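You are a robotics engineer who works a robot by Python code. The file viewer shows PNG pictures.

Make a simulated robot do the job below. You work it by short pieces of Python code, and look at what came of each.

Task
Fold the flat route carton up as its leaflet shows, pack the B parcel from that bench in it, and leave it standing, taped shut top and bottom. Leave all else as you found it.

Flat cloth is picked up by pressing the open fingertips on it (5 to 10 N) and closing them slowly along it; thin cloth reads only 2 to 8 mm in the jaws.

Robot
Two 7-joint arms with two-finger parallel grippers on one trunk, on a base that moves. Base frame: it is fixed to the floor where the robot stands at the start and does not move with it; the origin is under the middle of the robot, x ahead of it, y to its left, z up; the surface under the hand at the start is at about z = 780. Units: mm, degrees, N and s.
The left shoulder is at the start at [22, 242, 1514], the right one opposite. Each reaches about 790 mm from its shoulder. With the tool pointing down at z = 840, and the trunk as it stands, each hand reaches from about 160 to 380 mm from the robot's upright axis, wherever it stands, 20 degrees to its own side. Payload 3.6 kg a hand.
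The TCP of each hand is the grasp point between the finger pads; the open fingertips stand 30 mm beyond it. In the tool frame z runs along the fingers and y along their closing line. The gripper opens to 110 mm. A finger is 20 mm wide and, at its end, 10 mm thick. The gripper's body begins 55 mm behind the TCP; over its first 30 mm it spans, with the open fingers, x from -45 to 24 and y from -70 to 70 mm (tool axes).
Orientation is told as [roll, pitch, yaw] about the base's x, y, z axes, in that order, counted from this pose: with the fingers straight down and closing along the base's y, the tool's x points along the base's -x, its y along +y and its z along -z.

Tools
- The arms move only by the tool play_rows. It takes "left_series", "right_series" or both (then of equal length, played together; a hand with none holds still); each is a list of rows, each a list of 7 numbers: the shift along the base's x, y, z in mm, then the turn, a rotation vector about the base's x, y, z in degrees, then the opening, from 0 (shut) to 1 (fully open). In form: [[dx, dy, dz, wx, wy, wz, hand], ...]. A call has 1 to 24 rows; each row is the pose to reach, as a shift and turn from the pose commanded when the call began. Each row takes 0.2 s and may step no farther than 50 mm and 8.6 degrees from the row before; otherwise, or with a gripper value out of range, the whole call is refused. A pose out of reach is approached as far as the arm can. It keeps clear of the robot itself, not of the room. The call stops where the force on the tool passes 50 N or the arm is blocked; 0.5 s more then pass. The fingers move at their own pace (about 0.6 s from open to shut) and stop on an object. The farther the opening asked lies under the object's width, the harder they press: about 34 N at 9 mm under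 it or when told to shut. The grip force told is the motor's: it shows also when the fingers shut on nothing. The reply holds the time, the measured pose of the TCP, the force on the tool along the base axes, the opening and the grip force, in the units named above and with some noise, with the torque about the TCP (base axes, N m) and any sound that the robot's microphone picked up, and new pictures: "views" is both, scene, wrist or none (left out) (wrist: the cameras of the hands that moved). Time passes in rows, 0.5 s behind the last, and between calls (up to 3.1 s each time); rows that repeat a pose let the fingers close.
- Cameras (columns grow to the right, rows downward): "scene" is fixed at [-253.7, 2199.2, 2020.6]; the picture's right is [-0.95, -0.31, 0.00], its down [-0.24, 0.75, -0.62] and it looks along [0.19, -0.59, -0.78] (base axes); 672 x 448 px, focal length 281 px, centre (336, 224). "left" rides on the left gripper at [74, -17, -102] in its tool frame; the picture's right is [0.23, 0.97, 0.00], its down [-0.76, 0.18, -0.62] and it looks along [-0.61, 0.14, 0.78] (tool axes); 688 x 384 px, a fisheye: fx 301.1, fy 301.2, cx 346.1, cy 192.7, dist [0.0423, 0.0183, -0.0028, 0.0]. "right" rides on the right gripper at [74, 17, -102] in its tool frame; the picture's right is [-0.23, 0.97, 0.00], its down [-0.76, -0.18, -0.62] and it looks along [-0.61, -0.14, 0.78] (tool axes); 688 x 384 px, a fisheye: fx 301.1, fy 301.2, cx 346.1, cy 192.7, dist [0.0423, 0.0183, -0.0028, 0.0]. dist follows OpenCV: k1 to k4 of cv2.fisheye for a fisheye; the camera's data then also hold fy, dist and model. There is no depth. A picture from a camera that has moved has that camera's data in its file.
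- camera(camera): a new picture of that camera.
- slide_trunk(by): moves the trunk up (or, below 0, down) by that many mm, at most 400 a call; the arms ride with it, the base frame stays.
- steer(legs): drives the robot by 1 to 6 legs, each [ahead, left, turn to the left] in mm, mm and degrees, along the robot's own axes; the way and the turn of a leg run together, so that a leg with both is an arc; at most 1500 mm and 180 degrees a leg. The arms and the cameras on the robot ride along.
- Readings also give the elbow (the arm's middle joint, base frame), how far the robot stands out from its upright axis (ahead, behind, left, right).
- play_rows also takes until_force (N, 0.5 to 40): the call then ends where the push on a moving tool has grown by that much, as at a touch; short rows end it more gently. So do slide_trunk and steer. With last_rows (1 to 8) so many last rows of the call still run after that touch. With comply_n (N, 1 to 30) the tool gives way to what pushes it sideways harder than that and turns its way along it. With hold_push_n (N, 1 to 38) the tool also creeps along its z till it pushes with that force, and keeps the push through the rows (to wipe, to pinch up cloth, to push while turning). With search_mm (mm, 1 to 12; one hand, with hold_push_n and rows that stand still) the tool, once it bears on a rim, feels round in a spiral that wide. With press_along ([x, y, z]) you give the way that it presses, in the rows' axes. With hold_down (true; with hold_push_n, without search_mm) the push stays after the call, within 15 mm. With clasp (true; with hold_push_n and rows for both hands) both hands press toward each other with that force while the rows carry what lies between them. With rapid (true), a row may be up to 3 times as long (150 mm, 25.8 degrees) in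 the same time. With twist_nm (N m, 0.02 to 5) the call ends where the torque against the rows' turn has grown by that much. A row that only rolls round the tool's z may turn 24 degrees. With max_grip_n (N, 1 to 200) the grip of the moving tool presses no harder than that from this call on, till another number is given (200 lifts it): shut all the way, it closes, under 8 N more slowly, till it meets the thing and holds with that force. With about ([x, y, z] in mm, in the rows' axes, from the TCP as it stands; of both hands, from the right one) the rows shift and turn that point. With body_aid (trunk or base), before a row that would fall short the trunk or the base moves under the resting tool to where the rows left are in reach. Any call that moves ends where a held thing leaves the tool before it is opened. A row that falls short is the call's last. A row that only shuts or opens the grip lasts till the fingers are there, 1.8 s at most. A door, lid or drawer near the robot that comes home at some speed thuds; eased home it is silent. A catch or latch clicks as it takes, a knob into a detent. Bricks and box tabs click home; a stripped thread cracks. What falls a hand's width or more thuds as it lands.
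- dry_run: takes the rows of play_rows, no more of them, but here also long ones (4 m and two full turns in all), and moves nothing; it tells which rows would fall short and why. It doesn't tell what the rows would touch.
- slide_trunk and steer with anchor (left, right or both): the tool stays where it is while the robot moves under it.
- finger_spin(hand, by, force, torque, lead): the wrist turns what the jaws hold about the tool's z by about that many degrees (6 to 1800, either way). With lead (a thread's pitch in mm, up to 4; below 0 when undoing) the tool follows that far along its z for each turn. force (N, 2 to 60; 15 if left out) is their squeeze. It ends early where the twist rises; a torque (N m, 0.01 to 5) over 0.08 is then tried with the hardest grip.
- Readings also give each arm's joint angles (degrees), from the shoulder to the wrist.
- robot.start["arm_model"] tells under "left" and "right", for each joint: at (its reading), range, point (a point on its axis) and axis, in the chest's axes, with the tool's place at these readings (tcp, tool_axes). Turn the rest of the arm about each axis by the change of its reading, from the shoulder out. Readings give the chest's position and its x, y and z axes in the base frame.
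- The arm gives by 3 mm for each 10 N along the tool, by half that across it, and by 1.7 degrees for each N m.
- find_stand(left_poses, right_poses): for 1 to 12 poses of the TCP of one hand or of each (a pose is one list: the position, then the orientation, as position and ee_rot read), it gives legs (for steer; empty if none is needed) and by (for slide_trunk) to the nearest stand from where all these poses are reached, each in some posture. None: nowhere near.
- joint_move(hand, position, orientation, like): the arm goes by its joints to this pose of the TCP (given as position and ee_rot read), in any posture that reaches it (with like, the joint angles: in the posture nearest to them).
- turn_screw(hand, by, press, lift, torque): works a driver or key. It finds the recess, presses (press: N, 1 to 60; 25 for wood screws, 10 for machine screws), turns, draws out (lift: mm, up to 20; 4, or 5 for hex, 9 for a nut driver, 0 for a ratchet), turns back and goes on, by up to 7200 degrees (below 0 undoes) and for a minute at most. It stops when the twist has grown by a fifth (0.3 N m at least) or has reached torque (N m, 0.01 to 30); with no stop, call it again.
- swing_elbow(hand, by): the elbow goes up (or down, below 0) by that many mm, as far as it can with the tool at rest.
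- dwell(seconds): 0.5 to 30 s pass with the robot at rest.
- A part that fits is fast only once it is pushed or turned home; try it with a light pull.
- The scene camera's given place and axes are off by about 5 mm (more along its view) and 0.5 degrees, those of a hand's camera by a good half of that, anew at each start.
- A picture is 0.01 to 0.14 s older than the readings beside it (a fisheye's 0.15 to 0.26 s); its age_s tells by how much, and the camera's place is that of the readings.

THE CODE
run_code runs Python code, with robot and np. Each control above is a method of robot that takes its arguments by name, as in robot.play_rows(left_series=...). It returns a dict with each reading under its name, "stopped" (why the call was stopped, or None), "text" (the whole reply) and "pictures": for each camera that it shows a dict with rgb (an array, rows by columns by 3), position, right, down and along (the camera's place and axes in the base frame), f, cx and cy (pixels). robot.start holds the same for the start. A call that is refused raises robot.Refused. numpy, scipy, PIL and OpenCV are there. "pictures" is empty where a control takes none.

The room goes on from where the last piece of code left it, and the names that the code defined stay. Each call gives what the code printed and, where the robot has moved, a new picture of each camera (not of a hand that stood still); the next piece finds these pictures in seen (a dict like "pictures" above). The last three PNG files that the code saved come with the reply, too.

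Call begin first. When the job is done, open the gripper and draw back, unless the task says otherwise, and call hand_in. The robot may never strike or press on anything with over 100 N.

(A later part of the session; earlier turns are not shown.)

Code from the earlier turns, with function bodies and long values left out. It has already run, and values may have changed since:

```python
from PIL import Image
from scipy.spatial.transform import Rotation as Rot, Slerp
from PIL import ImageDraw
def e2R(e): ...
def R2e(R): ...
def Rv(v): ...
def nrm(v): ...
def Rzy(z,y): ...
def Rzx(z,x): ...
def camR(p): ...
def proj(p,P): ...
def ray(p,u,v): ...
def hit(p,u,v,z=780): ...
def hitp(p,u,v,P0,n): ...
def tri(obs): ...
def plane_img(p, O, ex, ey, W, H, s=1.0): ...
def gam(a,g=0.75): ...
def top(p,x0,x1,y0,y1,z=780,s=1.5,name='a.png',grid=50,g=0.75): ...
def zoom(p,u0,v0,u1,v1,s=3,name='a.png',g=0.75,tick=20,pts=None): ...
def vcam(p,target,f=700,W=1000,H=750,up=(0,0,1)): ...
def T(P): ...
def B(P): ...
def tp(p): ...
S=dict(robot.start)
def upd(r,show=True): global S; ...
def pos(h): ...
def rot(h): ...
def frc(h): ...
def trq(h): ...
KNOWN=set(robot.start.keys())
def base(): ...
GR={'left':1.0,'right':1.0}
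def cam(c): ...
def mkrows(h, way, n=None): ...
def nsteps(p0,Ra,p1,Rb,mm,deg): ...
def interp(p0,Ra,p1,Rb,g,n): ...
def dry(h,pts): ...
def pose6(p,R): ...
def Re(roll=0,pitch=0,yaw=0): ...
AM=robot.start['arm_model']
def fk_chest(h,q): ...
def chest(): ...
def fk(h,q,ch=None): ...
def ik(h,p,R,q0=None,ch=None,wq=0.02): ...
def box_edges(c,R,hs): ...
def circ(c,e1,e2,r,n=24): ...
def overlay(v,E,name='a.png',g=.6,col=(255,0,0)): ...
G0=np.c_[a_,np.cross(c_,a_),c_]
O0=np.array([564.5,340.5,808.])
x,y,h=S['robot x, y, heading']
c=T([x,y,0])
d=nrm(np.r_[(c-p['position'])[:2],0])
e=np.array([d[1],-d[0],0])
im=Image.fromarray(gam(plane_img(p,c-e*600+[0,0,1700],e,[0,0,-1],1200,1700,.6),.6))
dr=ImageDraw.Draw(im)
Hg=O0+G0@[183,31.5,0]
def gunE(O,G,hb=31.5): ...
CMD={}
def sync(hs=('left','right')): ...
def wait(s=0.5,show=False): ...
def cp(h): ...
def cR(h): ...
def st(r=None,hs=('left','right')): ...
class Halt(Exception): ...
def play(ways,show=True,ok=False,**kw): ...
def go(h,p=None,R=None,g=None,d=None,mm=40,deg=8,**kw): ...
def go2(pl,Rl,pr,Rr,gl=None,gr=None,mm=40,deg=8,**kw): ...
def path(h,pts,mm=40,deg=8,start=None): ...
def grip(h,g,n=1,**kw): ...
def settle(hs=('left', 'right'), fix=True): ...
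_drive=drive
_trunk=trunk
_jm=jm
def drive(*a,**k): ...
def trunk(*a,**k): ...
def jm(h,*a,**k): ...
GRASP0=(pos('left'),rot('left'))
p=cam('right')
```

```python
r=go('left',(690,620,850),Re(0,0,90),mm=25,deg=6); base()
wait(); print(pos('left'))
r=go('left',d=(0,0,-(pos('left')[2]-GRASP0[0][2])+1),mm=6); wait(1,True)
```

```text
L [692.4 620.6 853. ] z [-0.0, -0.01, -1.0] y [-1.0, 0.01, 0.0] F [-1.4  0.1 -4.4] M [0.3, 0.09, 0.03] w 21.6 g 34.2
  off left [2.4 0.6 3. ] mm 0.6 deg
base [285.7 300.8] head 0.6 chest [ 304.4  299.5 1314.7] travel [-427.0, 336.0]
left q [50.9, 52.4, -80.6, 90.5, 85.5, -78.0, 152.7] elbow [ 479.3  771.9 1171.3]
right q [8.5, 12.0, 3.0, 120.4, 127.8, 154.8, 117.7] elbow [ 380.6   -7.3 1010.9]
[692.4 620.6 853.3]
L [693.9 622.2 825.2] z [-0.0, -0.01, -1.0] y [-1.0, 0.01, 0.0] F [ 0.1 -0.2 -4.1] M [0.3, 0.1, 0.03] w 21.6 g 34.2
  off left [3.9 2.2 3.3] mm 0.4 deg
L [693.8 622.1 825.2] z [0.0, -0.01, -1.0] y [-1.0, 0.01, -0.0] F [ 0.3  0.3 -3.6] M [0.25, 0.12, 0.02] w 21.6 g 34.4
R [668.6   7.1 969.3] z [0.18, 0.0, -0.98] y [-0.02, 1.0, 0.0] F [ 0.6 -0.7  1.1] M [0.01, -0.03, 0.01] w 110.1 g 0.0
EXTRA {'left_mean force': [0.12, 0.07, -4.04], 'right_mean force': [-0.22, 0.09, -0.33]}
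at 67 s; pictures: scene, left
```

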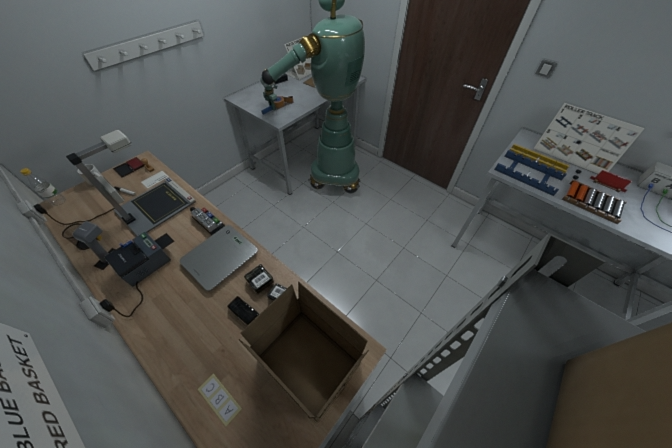

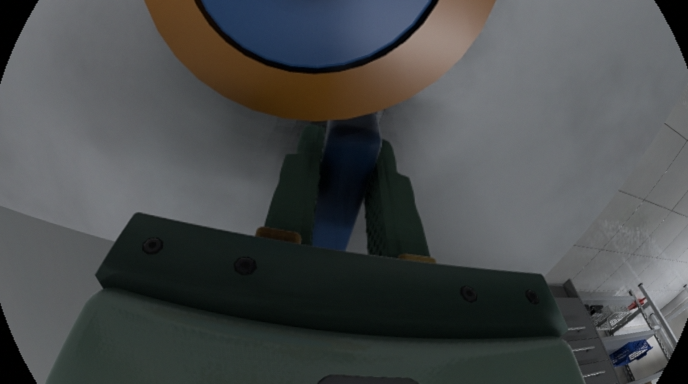

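```python
r=go('left',d=(0,0,-3),mm=2); wait(1,True)
PARK=(pos('left'),rot('left'))
r=grip('left',0.4)
r=go('left',d=(0,0,110))
r=go('left',(560,430,900),Re(0,0,0),g=0.4)
r=grip('left',0)
r=go('left',(560,430,825))
r=go('left',d=(0,0,-25),mm=3,until_force=3); wait(1,True)
r=go('left',d=(0,0,150))
```

```text
L [694.4 620.2 824.3] z [0.0, -0.01, -1.0] y [-1.0, 0.01, -0.0] F [ 0.2 -0.5 -1.4] M [0.31, 0.11, 0.0] w 21.6 g 33.9
  off left [4.4 0.2 5.4] mm 0.4 deg
L [694.4 620.1 824.3] z [-0.0, -0.01, -1.0] y [-1.0, 0.0, 0.0] F [ 0.8  0.7 -1.8] M [0.31, 0.13, -0.01] w 21.6 g 34.0
R [668.5   7.1 969.3] z [0.18, 0.0, -0.98] y [-0.02, 1.0, 0.0] F [0.1 0.4 0.4] M [0.02, -0.0, 0.01] w 110.1 g 0.0
EXTRA {'left_mean force': [0.45, -0.01, -1.53], 'right_mean force': [-0.06, 0.06, -0.08]}
L [693.7 620.1 822.7] z [0.0, -0.01, -1.0] y [-1.0, -0.0, -0.0] F [ 0.6 -0.4 -0.1] M [0.0, 0.02, 0.01] w 43.9 g 0.0
EXTRA {'left_mean force': [-0.16, -0.07, -0.33], 'right_mean force': [-0.31, 0.02, 0.03]}
  off left [3.7 0.1 3.8] mm 0.4 deg
L [693.9 620.6 932.1] z [0.0, -0.01, -1.0] y [-1.0, -0.0, -0.0] F [-0.2  0.  -0.4] M [0.03, -0.07, 0.0] w 43.9 g 0.0
  off left [3.9 0.6 3.2] mm 0.6 deg
L [562.2 433.  902.3] z [-0.0, -0.0, -1.0] y [0.0, 1.0, -0.0] F [-0.2 -0.8  0.9] M [-0.03, -0.04, 0.01] w 43.9 g 0.1
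  off left [2.2 3.  2.3] mm 0.1 deg
L [563.6 430.9 902.1] z [-0.0, -0.0, -1.0] y [0.0, 1.0, -0.0] F [-0.2  0.1  0.2] M [-0.0, 0.01, 0.01] w 0.0 g 26.2
EXTRA {'left_mean force': [-0.06, -0.06, 0.08], 'right_mean force': [0.14, -0.08, -0.21]}
  off left [3.6 0.9 2.1] mm 0.2 deg
L [563.6 432.9 824.8] z [-0.0, -0.0, -1.0] y [0.0, 1.0, -0.0] F [-0.3  0.2  0.4] M [-0.03, -0.01, -0.02] w 0.0 g 26.6
  off left [ 3.6  2.9 -0.2] mm 0.2 deg
L [563.  429.7 810.4] z [-0.0, -0.0, -1.0] y [0.0, 1.0, -0.0] F [-0.8  0.3  2.7] M [0.03, 0.02, 0.02] w 0.0 g 26.6
STOPPED: stopped in row 9 (left hand): the force on the tool changed by as much as was asked; the commanded pose now lies on the row's line, as far along as the tool got
  off left [ 3.  -0.3 10.4] mm 0.2 deg
L [563.  429.7 810.4] z [-0.0, -0.0, -1.0] y [0.0, 1.0, -0.0] F [ 0.1 -1.   1.2] M [0.01, 0.01, -0.05] w 0.0 g 26.5
R [668.3   6.9 969.4] z [0.18, 0.0, -0.98] y [-0.02, 1.0, 0.0] F [-0.4  0.8  0.6] M [0.03, 0.01, -0.01] w 110.1 g 0.1
EXTRA {'left_mean force': [-0.43, 0.12, 1.28], 'right_mean force': [-0.16, -0.17, -0.17]}
L [561.3 432.1 959.4] z [-0.0, -0.0, -1.0] y [0.0, 1.0, -0.0] F [ 0.5  0.  -0.4] M [-0.01, -0.0, 0.0] w 0.0 g 26.2
  off left [-1.7  2.5 -1. ] mm 0.1 deg
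at 79 s; pictures: scene, left
```

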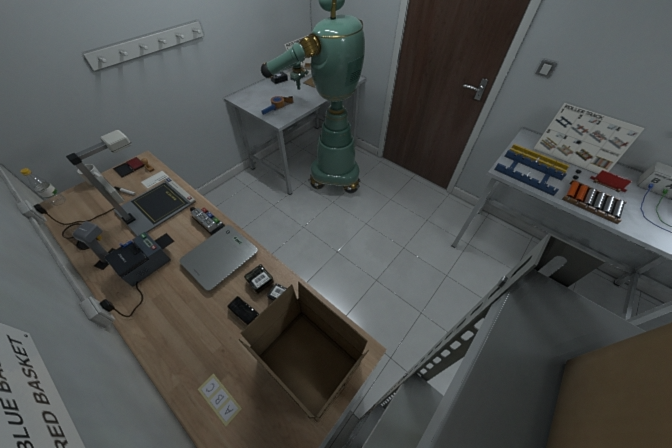

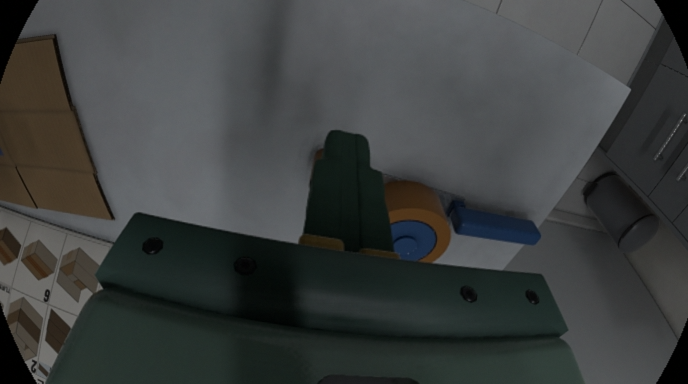

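```python
def mf(h,s=0.5):
    r=wait(s); return T(r[h+'_mean force'])
r=go('left',(600,620,1000),Re(0,0,0))
wait();sync()
r=go('right',(722,-95,860),Re(0,0,4.9),g=0.8)
r=go('right',d=(0,0,-25),mm=10)
r=go('right',d=(0,0,-24),mm=3,until_force=4); print(mf('right'),pos('right'))
base()
```

```text
L [597.7 624.2 996.5] z [-0.0, -0.0, -1.0] y [0.0, 1.0, -0.0] F [-0.2  0.8  0.4] M [0.01, 0.02, 0.03] w 0.0 g 25.7
  off left [-2.3  4.2 -3.5] mm 0.2 deg
R [725.5 -95.5 861.6] z [0.0, 0.0, -1.0] y [-0.09, 1.0, 0.0] F [ 0.2 -0.2  0.1] M [0.01, 0.01, 0.02] w 88.1 g 0.0
  off right [ 3.5 -0.5  1.6] mm 0.3 deg
R [722.3 -94.8 835.7] z [-0.0, 0.0, -1.0] y [-0.09, 1.0, 0.0] F [ 0.3 -0.1 -0.3] M [-0.05, -0.01, -0.02] w 88.1 g 0.1
R [722.3 -94.6 822.9] z [0.0, -0.0, -1.0] y [-0.09, 1.0, -0.0] F [ 0.8 -0.9  1.5] M [-0.07, -0.03, -0.01] w 88.2 g 0.2
STOPPED: stopped in row 6 (right hand): the force on the tool changed by as much as was asked; the commanded pose now lies on the row's line, as far along as the tool got
  off right [ 0.3  0.4 11.9] mm 0.2 deg
[ 0.  -0.7  1.2] [722.3 -94.5 822.9]
base [285.8 300.7] head 0.6 chest [ 304.8  301.  1313.4] travel [-427.0, 336.0]
left q [60.7, 75.0, -81.0, 128.7, 97.1, -92.9, 82.4] elbow [ 415.3  837.5 1258. ]
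right q [22.8, 5.9, 22.6, 72.3, 140.6, 113.1, 115.0] elbow [ 453.4   15.1 1030.9]
at 87 s; pictures: scene, right, left
```

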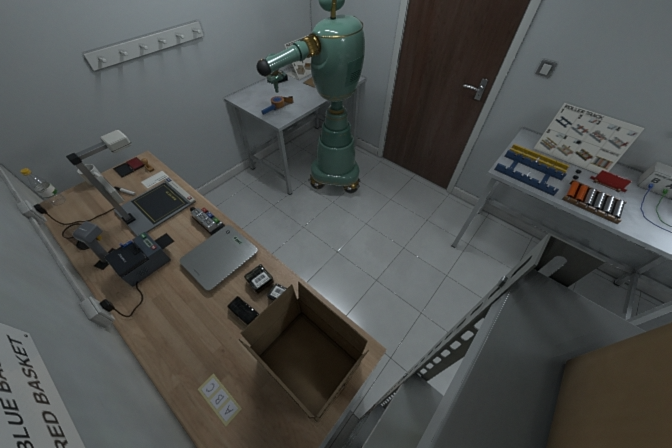

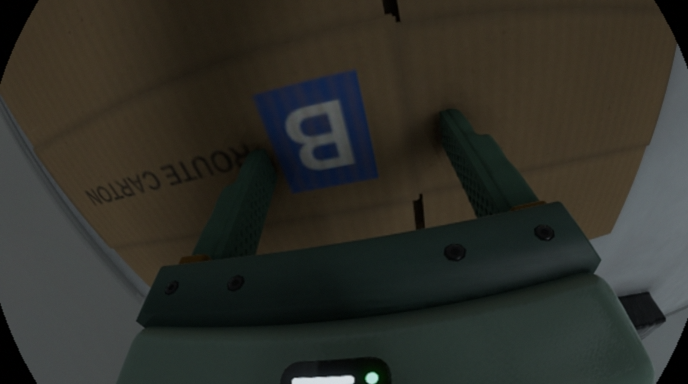

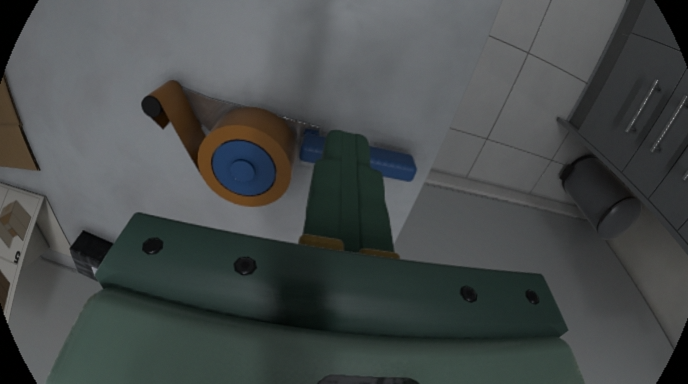

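```python
r=grip('right',0.8,n=8,hold_push_n=4); print(mf('right'),pos('right'))
r=go('right',d=(-30,80,0),mm=10,hold_push_n=4); print(mf('right'),pos('right'))
```

```text
R [722.2 -94.2 822.7] z [0.0, -0.01, -1.0] y [-0.09, 1.0, -0.01] F [ 0.5 -1.4  3.7] M [-0.16, -0.06, 0.01] w 88.2 g 0.6
EXTRA {'left_mean force': [-0.01, 0.13, -0.18], 'right_mean force': [-0.23, -1.0, 3.1]}
[ 0.6 -1.6  3.7] [722.2 -94.2 822.7]
R [691.3 -13.9 821.9] z [0.0, -0.01, -1.0] y [-0.09, 1.0, -0.01] F [ 0.5 -1.5  3. ] M [-0.2, 0.01, 0.01] w 88.3 g 0.6
[-0.3 -1.3  4.3] [691.4 -14.  821.9]
at 92 s; pictures: scene, right
```

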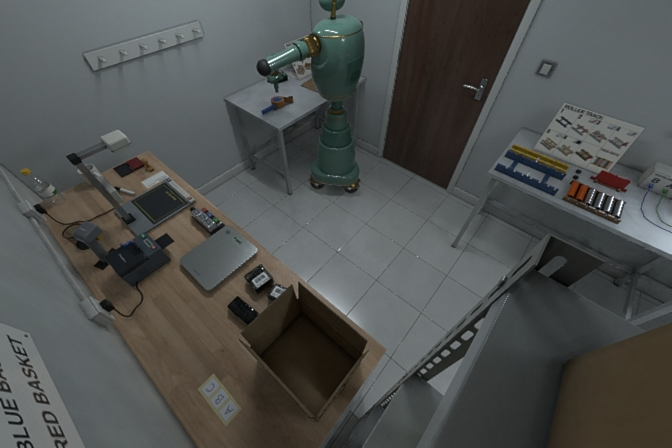

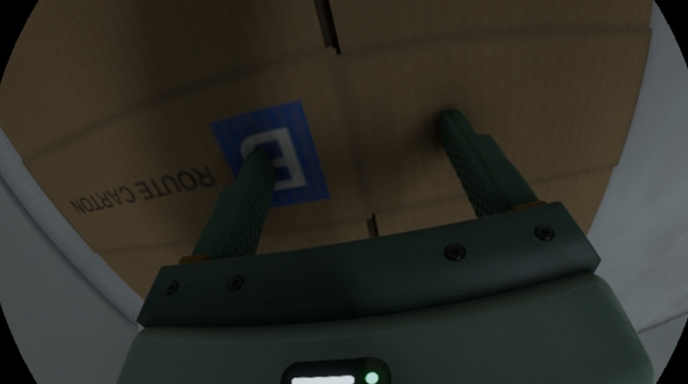

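```python
r=grip('right',0.8,n=8,hold_push_n=10); print(mf('right'),pos('right'))
r=go('right',d=(-30,80,0),mm=8,hold_push_n=10); print(mf('right'),pos('right'))
```

```text
R [691.3 -13.7 821.4] z [-0.0, -0.01, -1.0] y [-0.09, 1.0, -0.01] F [-0.4 -3.2  9.1] M [-0.46, -0.01, -0.02] w 88.3 g 0.8
EXTRA {'left_mean force': [0.21, 0.31, 0.07], 'right_mean force': [-1.06, -1.32, 8.85]}
[-0.5 -1.8  9.1] [691.3 -13.7 821.5]
R [676.7  26.1 823.1] z [0.01, -0.02, -1.0] y [-0.09, 1.0, -0.02] F [-0.9 -0.2  2.8] M [0.04, 0.02, -0.02] w 88.0 g 0.0
STOPPED: stopped in row 8 (right hand): the arm was blocked (upper arm on the robot's body); the commanded pose is now the measured one
EXTRA {'the right upper arm leant on something, up to 44 N': '', 'hardest press of base, trunk or arm so far': '43 N'}
  off right [ 15.4 -40.2   1.7] mm 0.8 deg
Traceback (most recent call last):
  File "code20", line 3, in <module>
    r=go('right',d=(-30,80,0),mm=8,hold_push_n=10); print(mf('right'),pos('right'))
  File "code15", line 49, in go
    return play({h:interp(p0,Ra,p1,Rb,g,nsteps(p0,Ra,p1,Rb,mm,deg))},**kw)
  File "code15", line 41, in play
    if bad and not ok and 'until_force' not in kw: raise Halt('move ended short')
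                                                   ^^^^^^^^^^^^^^^^^^^^^^^^^^^^^^
Halt: move ended short
at 96 s; hardest press of base, trunk or arm so far: 43 N; pictures: scene, right
```

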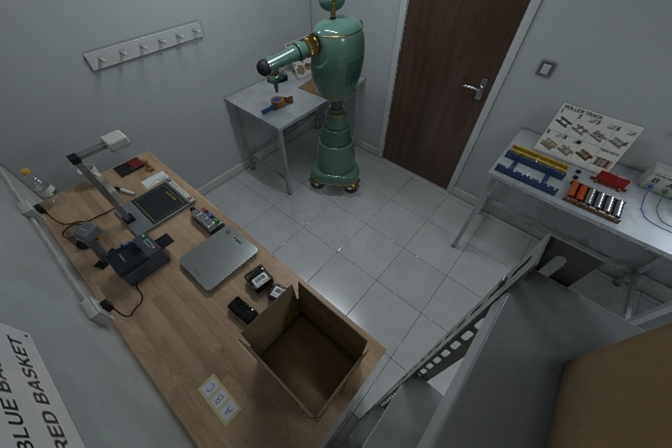

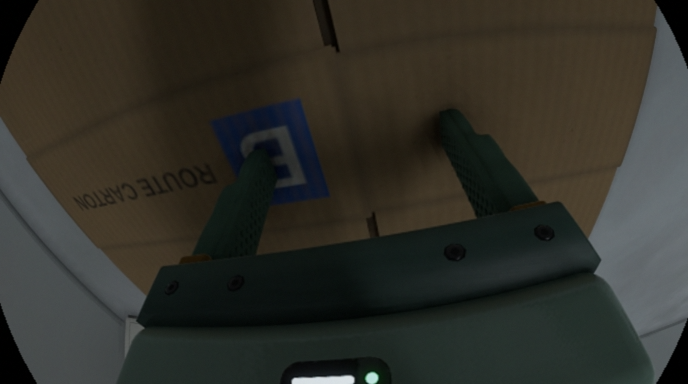

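```python
base()
r=go('right',d=(5,-10,15),mm=8,ok=True)
r=robot.swing_elbow(hand='right',by=70); upd(r); base()
wait();sync()
```

```text
base [285.7 300.8] head 0.6 chest [ 304.1  300.9 1313.6] travel [-427.0, 336.0]
left q [60.7, 75.0, -81.0, 128.8, 97.1, -92.9, 82.4] elbow [ 415.3  837.5 1258. ]
right q [11.0, -9.2, 15.5, 91.4, 128.3, 117.8, 120.0] elbow [ 395.5  103.5 1010.3]
R [682.6  17.8 838.8] z [0.01, -0.02, -1.0] y [-0.09, 1.0, -0.02] F [-0.2  0.2 -0.5] M [-0.0, -0.02, 0.02] w 88.0 g 0.2
EXTRA {'the right upper arm leant on something, up to 39 N': '', 'hardest press of base, trunk or arm so far': '43 N'}
L [597.7 624.4 996.3] z [-0.0, -0.0, -1.0] y [0.0, 1.0, -0.0] F [-0.1  0.1  0.7] M [0.02, 0.01, 0.04] w 0.0 g 25.8
R [683.   17.7 838.8] z [0.01, -0.02, -1.0] y [-0.09, 1.0, -0.02] F [ 0.7 -0.3  0.5] M [0.0, -0.01, -0.03] w 88.0 g 0.0
EXTRA {'right hand out of reach, approached as far as the arm can': 'row 1', 'hardest press of base, trunk or arm so far': '43 N'}
base [285.7 300.8] head 0.6 chest [ 304.   301.1 1313.8] travel [-427.0, 336.0]
left q [60.7, 75.0, -81.0, 128.7, 97.1, -92.9, 82.4] elbow [ 415.3  837.5 1258. ]
right q [12.3, 21.5, -15.6, 92.6, 162.4, 117.6, 151.4] elbow [ 399.5  -47.5 1029.2]
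at 99 s; hardest press of base, trunk or arm so far: 43 N; pictures: scene, right
```

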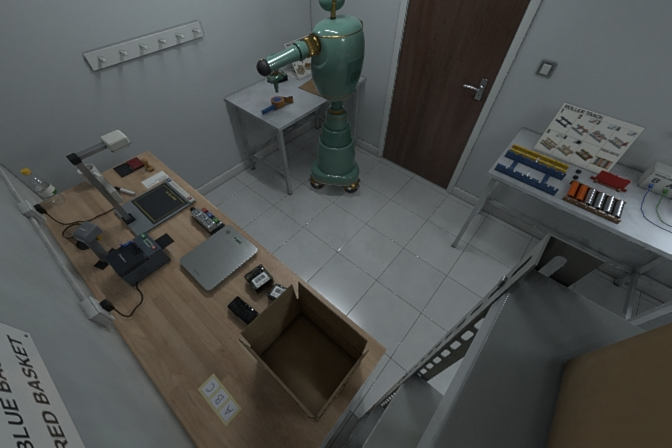

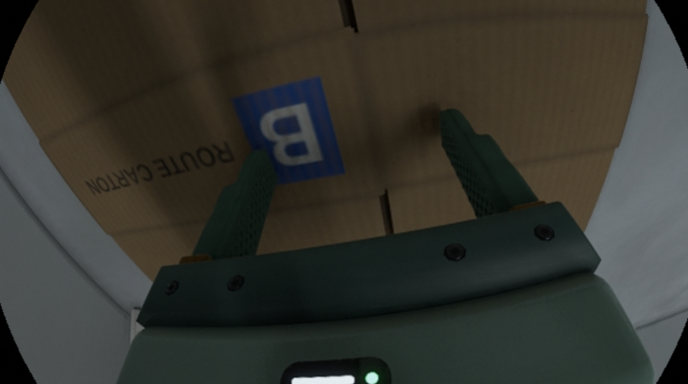

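```python
rng=np.random.default_rng(0)
def allik(h,p,R,ch=None,n=60,show=True):
    rg=np.array(AM[h]['range']);out=[]
    for i in range(n):
        q0=rng.uniform(rg[:,0],rg[:,1]); q,e=ik(h,np.array(p,float),R,q0,ch,wq=0.002)
        if e<1: out.append((q,fk(h,q,ch)[2][3]))
    out.sort(key=lambda t:(np.sign(t[0][5]),t[1][2]))
    if show:
        last=None
        for q,el in out:
            if last is None or np.abs(q-last).max()>12: print(np.round(q).astype(int),'elbow',np.round(el).astype(int)); last=q
    return out
import time;t=time.time()
o=allik('right',pos('right'),rot('right'),n=50);print(time.time()-t)
```

```text
[  11    1    7   93   42 -124   32] elbow [ 394   51 1007]
[  12   22  -16   93   62 -117   50] elbow [ 400  -49 1029]
[  22   38  -39   93   72 -103   59] elbow [ 430 -116 1075]
[ 36  46 -63  93  77 -89  64] elbow [ 465 -147 1123]
[ 47  49 -79  93  80 -81  66] elbow [ 488 -155 1153]
[ 59  49 -96  93  82 -71  68] elbow [ 512 -156 1183]
[  75   46 -120   93   85  -58   69] elbow [ 547 -144 1226]
[  83   42 -132   93   87  -49   70] elbow [ 567 -129 1248]
[ 11  -2  10  93 132 123 122] elbow [ 397   68 1008]
[ 12  21 -15  93 162 118 151] elbow [ 399  -45 1027]
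[ 18 -20  31  93 117 115 107] elbow [ 423  152 1030]
[  38   47  -66   93 -153   87 -166] elbow [ 470 -150 1130]
[  53   49  -88   93 -142   76 -156] elbow [ 501 -157 1169]
[  76   45 -122   93 -125   57 -141] elbow [ 551 -142 1229]
[  90   35 -145   93 -111   40 -130] elbow [ 589 -106 1272]
7.553787708282471
at 99 s; hardest press of base, trunk or arm so far: 43 N; pictures: none, as the robot has not moved
```

```python
r=go('right',(680,10,980),Re(0,0,0))
r=drive(200,300,0)
q,e=ik('right',np.array([620,20,980.]),Re(),[47,49,-79,93,80,-81,66]);print(q,e,fk('right',q)[2][3])
r=jm('right',(620,20,980),Re(),like=q); base()
p=cam('right'); top(p,440,900,-330,330,z=792,s=2)
```

```text
R [679.1  11.9 981.4] z [0.0, 0.0, -1.0] y [-0.0, 1.0, 0.0] F [ 0.6 -0.6 -0.7] M [0.02, -0.0, -0.02] w 88.0 g 0.0
EXTRA {'hardest press of base, trunk or arm so far': '43 N'}
L [514.5 620.5 998.5] z [-0.0, -0.0, -1.0] y [0.01, 1.0, -0.0] F [-0.6  1.   0. ] M [-0.0, -0.04, 0.02] w 0.0 g 26.6
R [589.9   6.7 981.1] z [0.0, 0.0, -1.0] y [0.01, 1.0, 0.0] F [-0.4 -0.3  0. ] M [0.01, -0.01, 0.0] w 88.0 g 0.0
EXTRA {'hardest press of base, trunk or arm so far': '43 N'}
base [196.4 295.3] head 0.0 chest [ 220.4  300.  1316.2] travel [-428.0, 335.0]
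left q [60.7, 75.0, -81.0, 128.7, 97.0, -92.8, 82.3] elbow [ 334.2  832.3 1257.6]
right q [20.0, 31.9, -15.6, 112.7, 151.0, 157.4, 139.8] elbow [ 345.1  -95.9 1063. ]
[ 63.3  54.8 -77.9 106.  100.7 -99.3  81. ] 0.00604048276297308 [ 417.8 -182.  1217. ]
R [620.8  20.3 979.4] z [-0.01, 0.0, -1.0] y [0.0, 1.0, 0.0] F [-0.1  0.5  0.3] M [0.01, 0.0, 0.01] w 88.0 g 0.0
EXTRA {'hardest press of base, trunk or arm so far': '43 N'}
[63.9, 54.9, -78.7, 105.8, 100.9, -98.9, 80.8]
base [196.8 295.4] head 0.0 chest [ 221.   299.4 1315.5] travel [-428.0, 335.0]
left q [60.5, 74.9, -81.1, 128.6, 96.8, -92.7, 82.3] elbow [ 334.2  832.3 1257.6]
right q [63.9, 54.9, -78.7, 105.8, 100.9, -98.9, 80.8] elbow [ 417.7 -182.2 1221.5]
at 108 s; hardest press of base, trunk or arm so far: 43 N; pictures: scene, right, left, a.png
```

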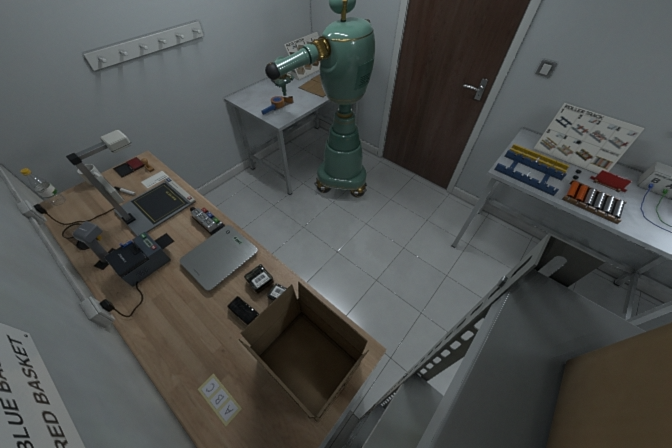

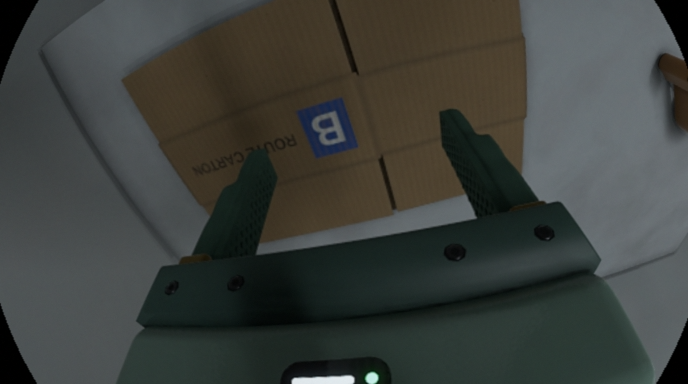

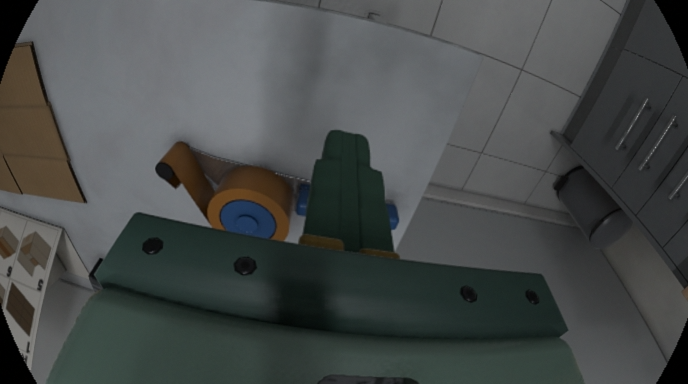

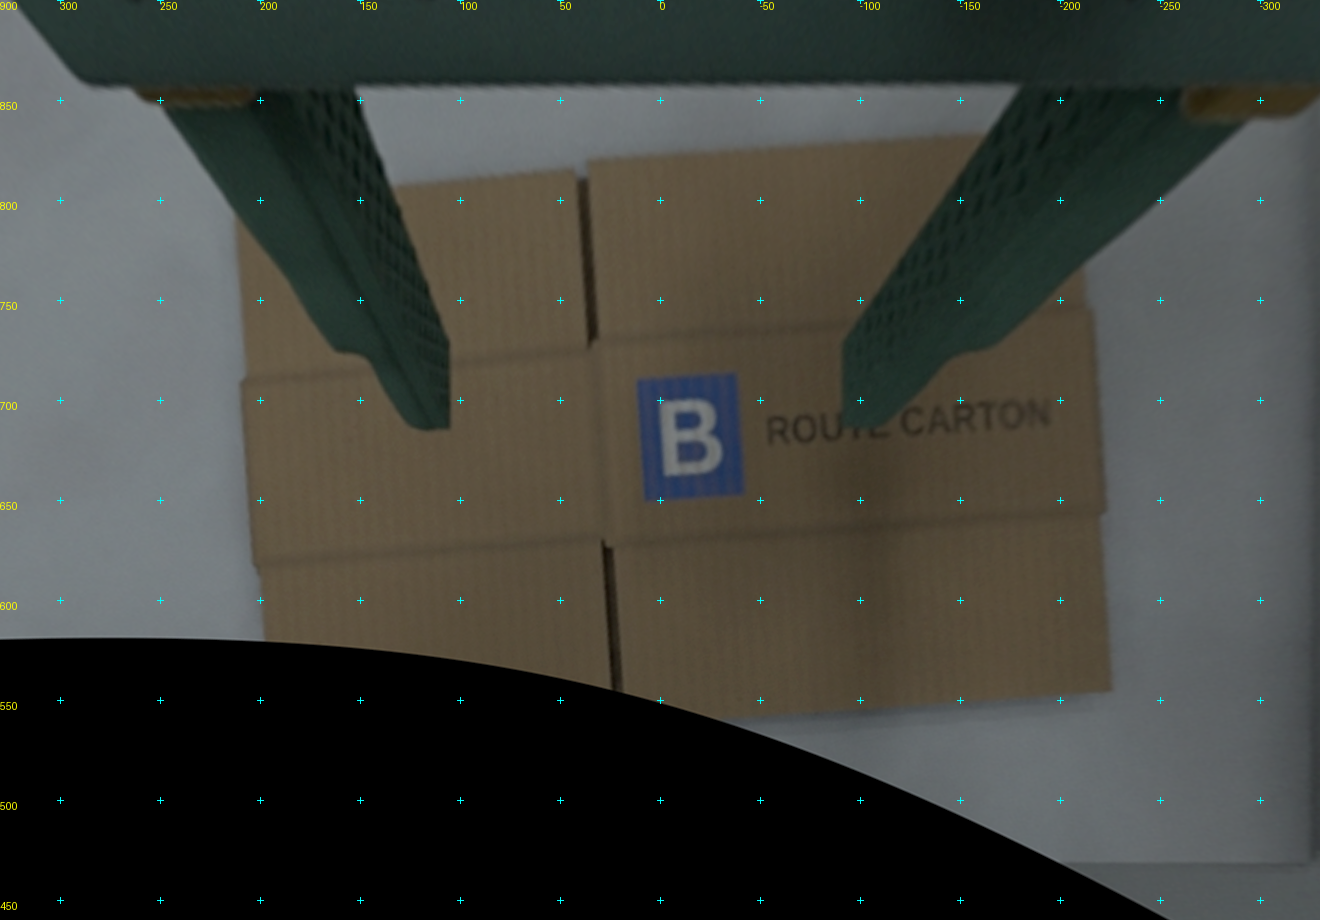

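```python
KNOWN|={'hardest press of base, trunk or arm so far','left_mean force','right_mean force'}
def press(h,dirn,F,k=0.3,tol=1.5,n=5,maxstep=3):
    dirn=nrm(dirn)
    for i in range(n):
        f=-mf(h)@dirn
        if abs(f-F)<tol: break
        go(h,d=dirn*np.clip((F-f)*k,-maxstep,maxstep),show=False)
    print('press',round(f,1),pos(h)); return f
r=go('right',(679,-6,840),Re(0,0,4.2),g=0.8)
r=go('right',d=(0,0,-24),mm=3,until_force=4)
press('right',(0,0,-1),13)
for P in [(660,50,2.5),(635,110,1),(610,165,0)]:
    r=go('right',(P[0],P[1],cp('right')[2]),Re(0,0,P[2]),mm=12)
    press('right',(0,0,-1),13)
base()
```

```text
R [677.1  -6.8 843.7] z [-0.0, 0.0, -1.0] y [-0.07, 1.0, 0.0] F [0.4 0.3 0.1] M [0.01, 0.04, 0.02] w 88.0 g 0.0
  off right [-1.9 -0.8  3.7] mm 0.2 deg
R [676.7  -5.7 823.3] z [0.0, -0.0, -1.0] y [-0.07, 1.0, -0.0] F [-1.1  0.4  1.3] M [-0.1, 0.03, -0.04] w 88.0 g 0.0
STOPPED: stopped in row 8 (right hand): the force on the tool changed by as much as was asked; the commanded pose now lies on the row's line, as far along as the tool got
  off right [-2.3  0.3  7.3] mm 0.2 deg
press 11.5 [677.1  -5.2 823.9]
R [661.4  50.  823.4] z [0.01, -0.01, -1.0] y [-0.04, 1.0, -0.01] F [ 0.4 -1.   4.9] M [-0.2, 0.01, 0.06] w 88.4 g 0.6
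  off right [1.4 0.  4.5] mm 0.4 deg
press 12.5 [661.1  50.4 823.3]
R [638.3 107.7 822.9] z [0.01, -0.01, -1.0] y [-0.02, 1.0, -0.01] F [ 0.8 -5.9 16.9] M [-0.44, 0.02, 0.13] w 88.3 g 0.7
  off right [ 3.3 -2.3  6.4] mm 0.7 deg
press 13.7 [638.3 108.1 822.9]
R [614.5 162.  823.4] z [0.01, -0.01, -1.0] y [-0.0, 1.0, -0.01] F [ 2.4 -5.  12.6] M [-0.28, 0.04, 0.05] w 88.3 g 0.2
  off right [ 4.5 -3.   4.9] mm 0.8 deg
press 12.7 [614.5 162.1 823.4]
base [196.9 295.3] head 0.0 chest [ 221.2  299.  1314.5] travel [-429.0, 334.0]
left q [60.5, 74.9, -81.1, 128.6, 96.8, -92.7, 82.3] elbow [ 334.2  832.3 1257.6]
right q [49.1, 26.1, -82.0, 82.2, 76.6, -87.4, 84.4] elbow [ 452.5  -53.5 1115.2]
at 123 s; hardest press of base, trunk or arm so far: 43 N; pictures: scene, right
```

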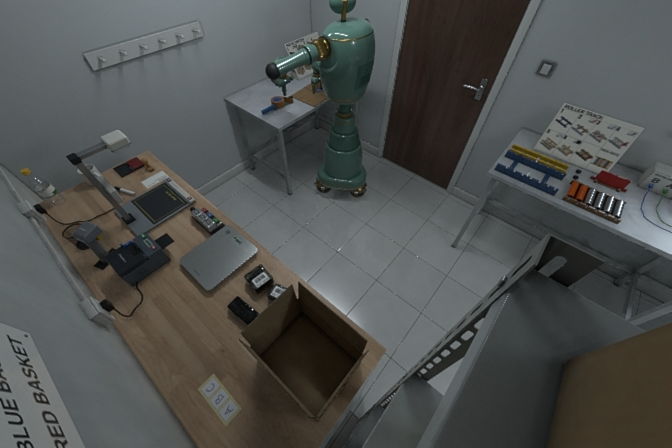

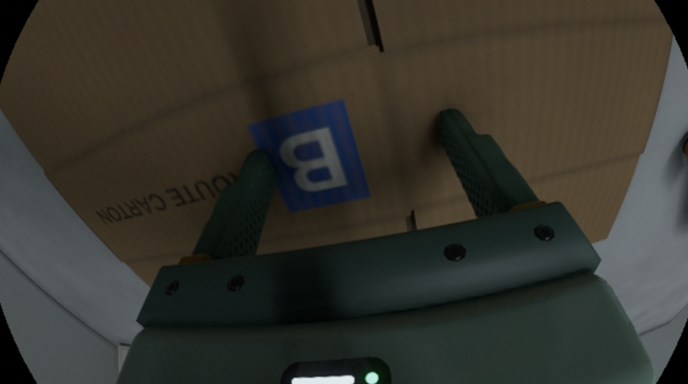

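```python
r=go('right',d=(-55,0,0),mm=10); print(mf('right'))
r=go('right',d=(0,0,30),mm=10)
r=go('right',(560,150,1020),Re(0,0,0),g=1)
r=drive(120,250,0)
p=cam('right'); top(p,390,780,-120,480,z=791,s=2.2)
```

```text
R [557.8 166.5 822.3] z [0.01, -0.01, -1.0] y [-0.01, 1.0, -0.01] F [ 3.6 -0.  13.4] M [-0.38, -0.06, 0.04] w 87.9 g 0.1
  off right [2.8 1.5 3.8] mm 0.9 deg
[ 4.   0.2 12.4]
R [557.  164.  848.8] z [0.01, 0.0, -1.0] y [0.0, 1.0, 0.0] F [ 0.4 -0.4 -0.2] M [-0.04, -0.02, 0.0] w 87.9 g 0.1
R [ 562.2  150.4 1019.5] z [0.01, 0.0, -1.0] y [0.0, 1.0, 0.0] F [ 0.4 -0.2  0. ] M [0.03, 0.01, -0.01] w 109.9 g 0.2
L [440.1 575.1 997.4] z [-0.0, -0.01, -1.0] y [0.01, 1.0, -0.01] F [-0.1 -0.  -0.2] M [-0.04, -0.03, -0.01] w 0.0 g 26.7
R [ 485.1  104.9 1019.8] z [0.01, 0.0, -1.0] y [0.0, 1.0, 0.0] F [-0.  -0.4 -0.2] M [-0.05, 0.03, 0.01] w 109.9 g 0.1
base [123.9 253.6] head -0.3 chest [ 144.6  255.2 1314.5] travel [-428.0, 335.0]
left q [60.6, 75.0, -81.0, 128.6, 96.9, -92.7, 82.3] elbow [ 257.2  789.6 1258.3]
right q [68.9, 41.3, -82.6, 120.6, 105.6, -111.2, 114.0] elbow [ 396.4 -171.5 1211.9]
at 130 s; hardest press of base, trunk or arm so far: 43 N; pictures: scene, right, left, a.png
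```

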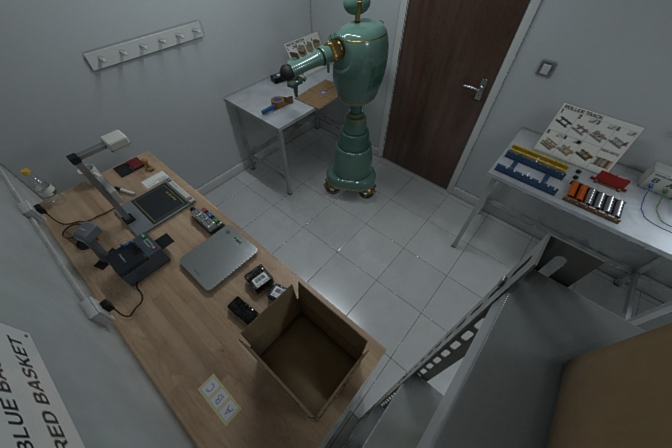

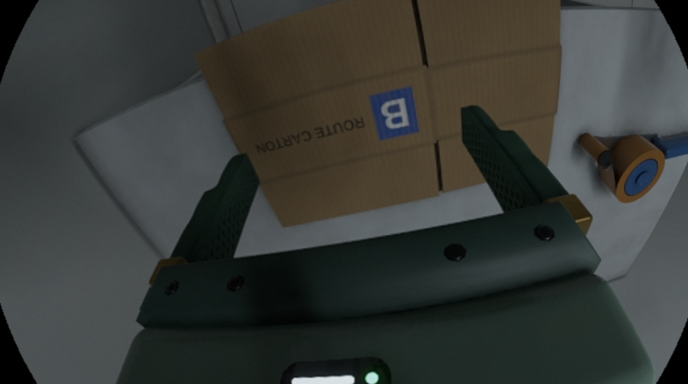

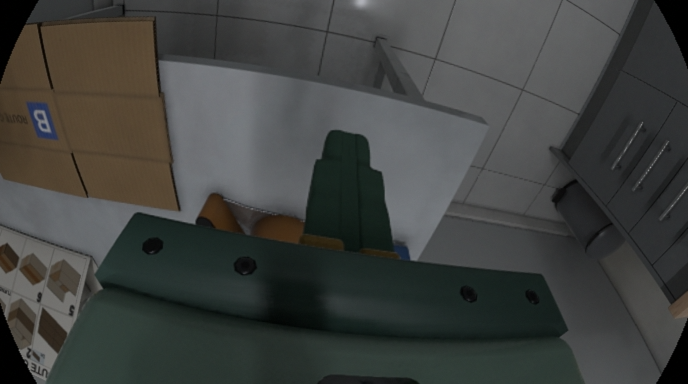

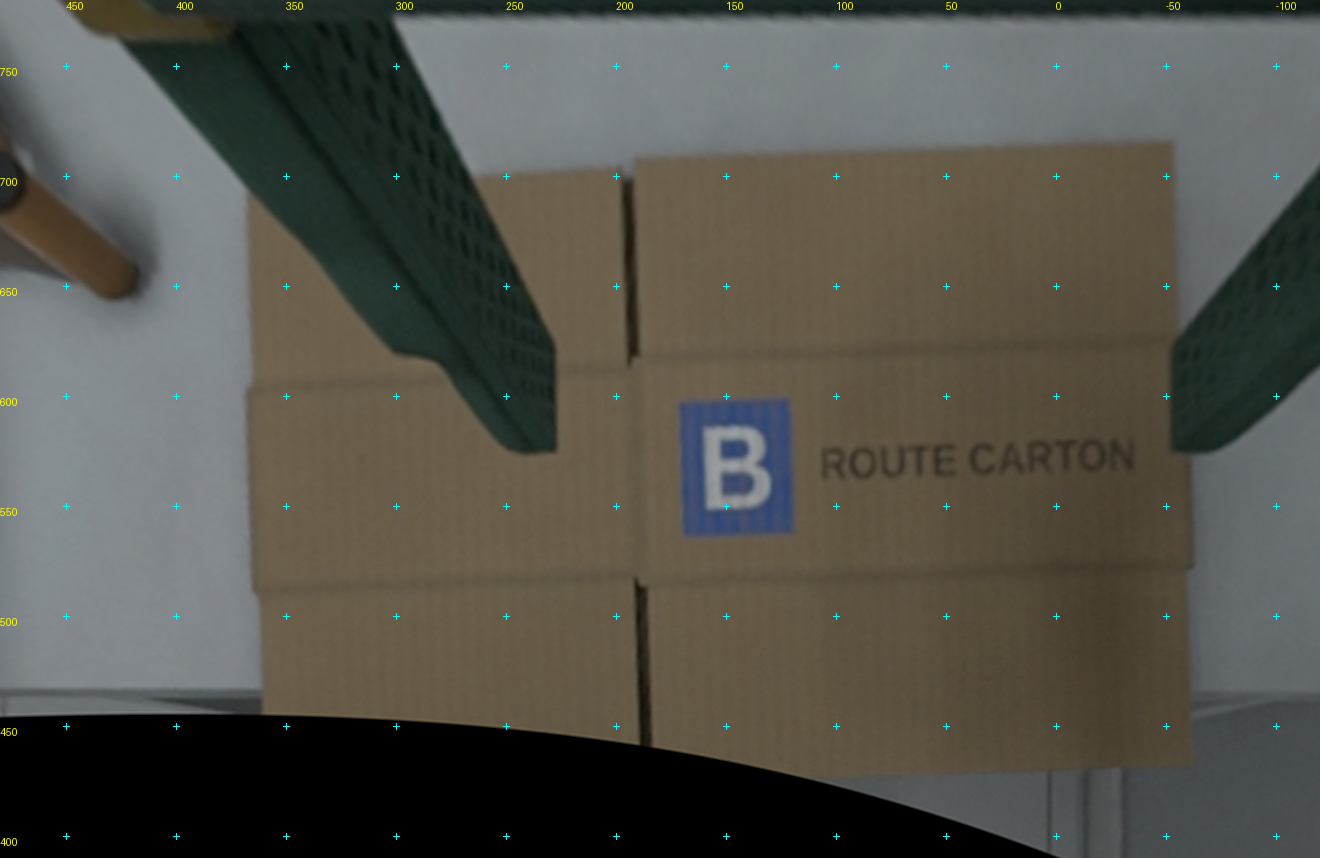

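```python
r=drive(130,295,0)
YW=Rv([0,0,2])
sb,cb=np.sin(np.radians(40)),np.cos(np.radians(40))
RLs=YW@Rzy((0,-sb,-cb),(1,0,0)); RRs=YW@Re(15,0,0)
dry('left',[((557,405,900),RLs),((557,400,810),RLs)])
dry('right',[((574,-42,900),RRs),((574,-42,824),RRs),((570,190,1010),RRs)])
r=go2((557,410,900),RLs,(574,-45,900),RRs,gl=0.45,gr=85/110)
base()
r=go2((557,402,825),RLs,(574,-42,845),RRs,mm=20)
settle()
st()
```

```text
L [443.8 617.  997.1] z [-0.0, -0.0, -1.0] y [0.01, 1.0, -0.0] F [-0.4  0.  -1. ] M [0.02, -0.01, 0.01] w 0.0 g 26.3
R [ 490.7  148.1 1020. ] z [0.01, 0.0, -1.0] y [-0.0, 1.0, 0.0] F [ 1.3 -0.  -0.5] M [0.02, -0.02, -0.02] w 109.9 g 0.1
base [130.3 298.5] head 0.3 chest [ 149.5  296.1 1314.6] travel [-428.0, 335.0]
left q [60.6, 75.0, -81.0, 128.6, 96.9, -92.7, 82.3] elbow [ 262.2  834.2 1258.7]
right q [68.9, 41.3, -82.6, 120.6, 105.6, -111.2, 114.0] elbow [ 402.5 -129.  1214.6]
every row is in reach
every row is in reach
L [555.5 413.1 900.8] z [0.02, -0.64, -0.76] y [1.0, 0.04, -0.0] F [0.1 0.6 0.4] M [0.04, 0.01, 0.01] w 49.8 g 0.0
R [575.7 -43.8 901. ] z [-0.01, 0.26, -0.97] y [-0.03, 0.96, 0.26] F [-0.2 -0.1  0.2] M [-0.02, 0.0, 0.01] w 85.0 g 0.2
  off left [-1.5  3.1  0.8] mm 0.3 deg
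base [130.3 298.5] head 0.3 chest [ 148.9  296.9 1314.2] travel [-428.0, 335.0]
left q [47.8, 41.1, -74.4, 89.4, 105.2, -55.0, -42.8] elbow [ 349.2  722.2 1141.2]
right q [48.5, 55.0, -66.4, 82.0, 105.2, -79.6, 40.6] elbow [ 321.7 -185.7 1181.1]
L [556.5 401.6 823. ] z [0.02, -0.64, -0.77] y [1.0, 0.04, -0.0] F [ 0.  -0.1  0. ] M [0.0, -0.01, -0.01] w 49.8 g 0.0
R [574.2 -42.1 844.1] z [-0.01, 0.26, -0.97] y [-0.03, 0.96, 0.26] F [0.  0.  0.3] M [-0.02, 0.0, -0.01] w 85.0 g 0.0
err {'left': array([-0.5, -0.3, -1.9]), 'right': array([ 0.2, -0.2, -0.7])}
L [556.4 402.3 826.3] z [0.02, -0.64, -0.77] y [1.0, 0.04, -0.0] F [-0.4 -0.1  0.3] M [-0.0, 0.01, 0.01] w 49.8 g 0.1
R [572.8 -40.6 845.2] z [-0.01, 0.26, -0.97] y [-0.03, 0.96, 0.26] F [ 0.8 -0.3  0.3] M [0.01, 0.0, -0.03] w 85.0 g 0.2
at 138 s; hardest press of base, trunk or arm so far: 43 N; pictures: scene, right, left
```

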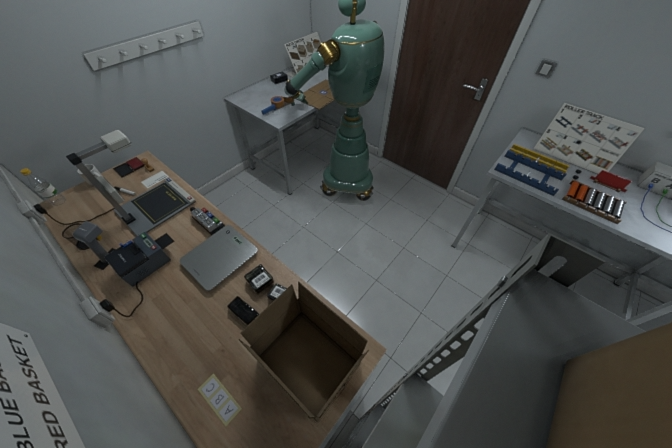

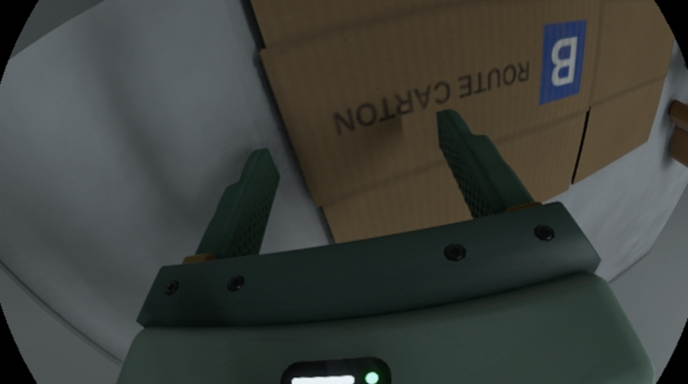

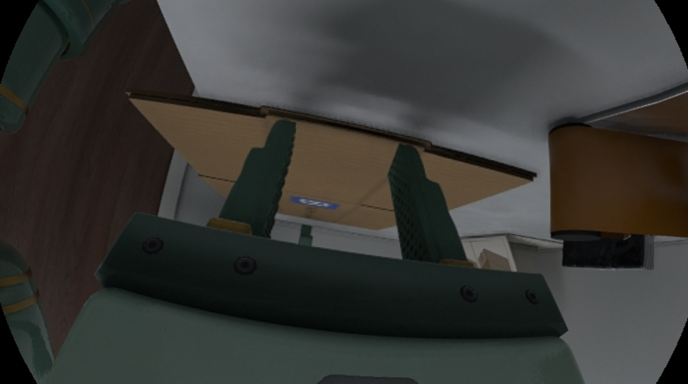

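```python
r=go('left',d=(0,0,-22),mm=2.5,until_force=3); r=go('left',d=(0,0,0.7))
r=go('right',d=(0,0,-28),mm=2.5,until_force=3); r=go('right',d=(0,0,0.7))
r=go('left',(557,386,cp('left')[2]),mm=3); print(mf('left'))
r=go('right',d=(-0.8,25,0),mm=2,until_force=4); r=wait(0.6); print(T(r['left_mean force']),T(r['right_mean force'])); st()
```

```text
L [556.7 403.8 809.8] z [0.02, -0.64, -0.77] y [1.0, 0.04, -0.0] F [-0.6  0.7  2.3] M [-0.03, -0.0, 0.0] w 49.4 g 0.0
STOPPED: stopped in row 9 (left hand): the force on the tool changed by as much as was asked; the commanded pose now lies on the row's line, as far along as the tool got
  off left [-0.3  1.8  6.8] mm 0.2 deg
L [557.1 405.1 809.2] z [0.02, -0.64, -0.77] y [1.0, 0.04, 0.0] F [ 0.4 -0.6  0.2] M [0.02, -0.05, -0.01] w 49.8 g 0.1
R [574.  -40.3 822.3] z [-0.01, 0.26, -0.97] y [-0.03, 0.97, 0.26] F [-1.3  0.1  1.8] M [-0.08, 0.03, -0.05] w 84.9 g 0.1
STOPPED: stopped in row 12 (right hand): the force on the tool changed by as much as was asked; the commanded pose now lies on the row's line, as far along as the tool got
  off right [0.  1.7 5.3] mm 0.2 deg
R [573.7 -40.2 822.6] z [-0.01, 0.26, -0.97] y [-0.03, 0.96, 0.26] F [-0.2 -0.1  0. ] M [-0.03, 0.01, 0.03] w 85.0 g 0.0
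L [556.8 386.7 809.9] z [0.02, -0.64, -0.77] y [1.0, 0.04, -0.0] F [-0.1 -0.8  0.8] M [-0.0, 0.01, 0.03] w 49.8 g 0.1
[-0.1 -0.2 -0.3]
R [574.3 -24.4 826.1] z [-0.01, 0.26, -0.97] y [-0.03, 0.97, 0.26] F [ 0.7 -1.   0.1] M [-0.03, -0.02, -0.03] w 85.1 g 0.2
STOPPED: stopped in row 12 (right hand): the force on the tool changed by as much as was asked; the commanded pose now lies on the row's line, as far along as the tool got
  off right [ 1.1 -9.1  3.1] mm 0.2 deg
[-0.5  1.   1.8] [ 0.7 -0.8 -0.2]
L [558.  389.9 810.3] z [0.02, -0.64, -0.77] y [1.0, 0.04, -0.0] F [-1.1  0.8  1.5] M [-0.02, 0.06, -0.04] w 49.8 g 0.8
R [574.3 -24.5 826.1] z [-0.01, 0.26, -0.97] y [-0.03, 0.96, 0.26] F [ 0.6 -0.2  0.2] M [-0.03, -0.01, 0.02] w 85.1 g 0.2
at 150 s; hardest press of base, trunk or arm so far: 43 N; pictures: scene, right, left
```

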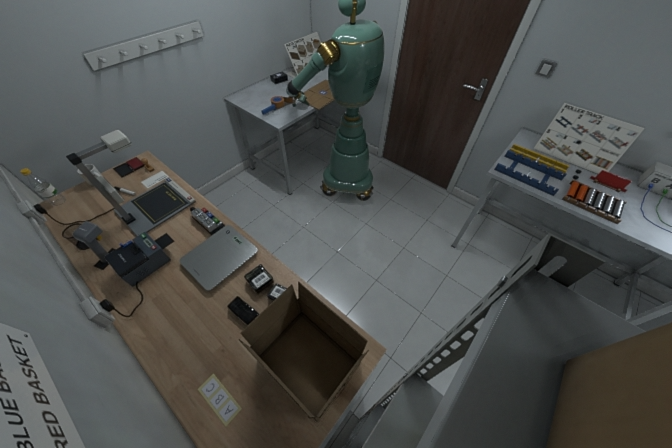

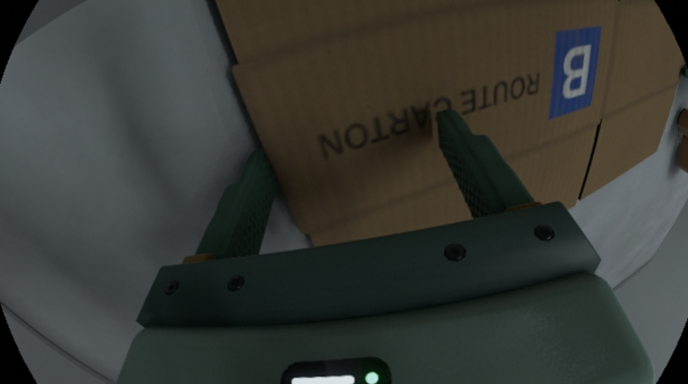

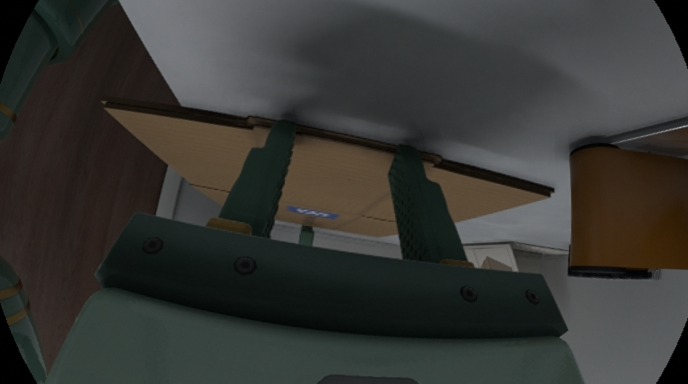

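```python
def both(s=0.5):
    r=wait(s); a,b=T(r['left_mean force']),T(r['right_mean force'])
    print('L',pos('left'),a,' R',pos('right'),b); return a,b
r=go('right',d=(0,0,-2),show=False)
for i in range(8):
    go('right',d=(0,0.8,0),show=False); a,b=both()
    if -b[1]>5: break
for i in range(8):
    f=-b[1]
    go('right',d=(0,float(np.clip((7-f)*0.3,-0.5,1.5)),2),show=False); a,b=both()
```

```text
L [558.  389.8 810.3] [-0.1  1.1  1.3]  R [574.  -25.  822.2] [ 0.2 -1.1  3.1]
L [558.  389.8 810.3] [-0.4  0.8  1.1]  R [573.8 -24.7 822.1] [ 1.2 -2.7  3.4]
L [558.  389.8 810.3] [0.  1.3 1.3]  R [573.9 -23.3 822.5] [-0.1 -2.8  3.7]
L [558.  390.1 810.3] [-0.3  1.7  1. ]  R [573.7 -23.  822.9] [ 0.6 -4.3  1.1]
L [558.1 390.2 810.4] [-0.8  2.8  1.8]  R [573.8 -22.4 822.9] [ 0.  -5.1  1.2]
L [557.8 389.5 810.5] [-0.7  4.2  1.9]  R [572.6 -22.4 823.7] [-0.1 -4.6 -0.4]
L [557.8 389.8 810.5] [-0.6  5.4  2.2]  R [574.2 -21.7 825.6] [ 0.2 -6.  -0.6]
L [557.9 390.1 810.5] [-0.6  5.5  2.4]  R [574.2 -20.1 828.4] [ 0.7 -6.5 -0.5]
L [557.9 390.5 810. ] [-0.8  6.3  2.5]  R [573.3 -19.7 828.1] [ 0.7 -6.7 -0.9]
L [557.9 390.6 810. ] [-0.5  6.   2.1]  R [574.1 -20.  831. ] [ 0.6 -6.8 -0.1]
L [558.  390.7 810. ] [-1.   6.3  2.6]  R [573.5 -20.  833.9] [ 0.5 -6.4 -0.9]
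L [558.  390.7 810.1] [-0.7  6.1  2.4]  R [574.1 -20.4 835.4] [ 0.8 -6.6 -0.2]
L [558.  390.7 810.1] [-0.8  6.4  2.6]  R [572.9 -20.4 837.4] [ 0.6 -6.8 -0.6]
at 163 s; hardest press of base, trunk or arm so far: 43 N; pictures: scene, right
```

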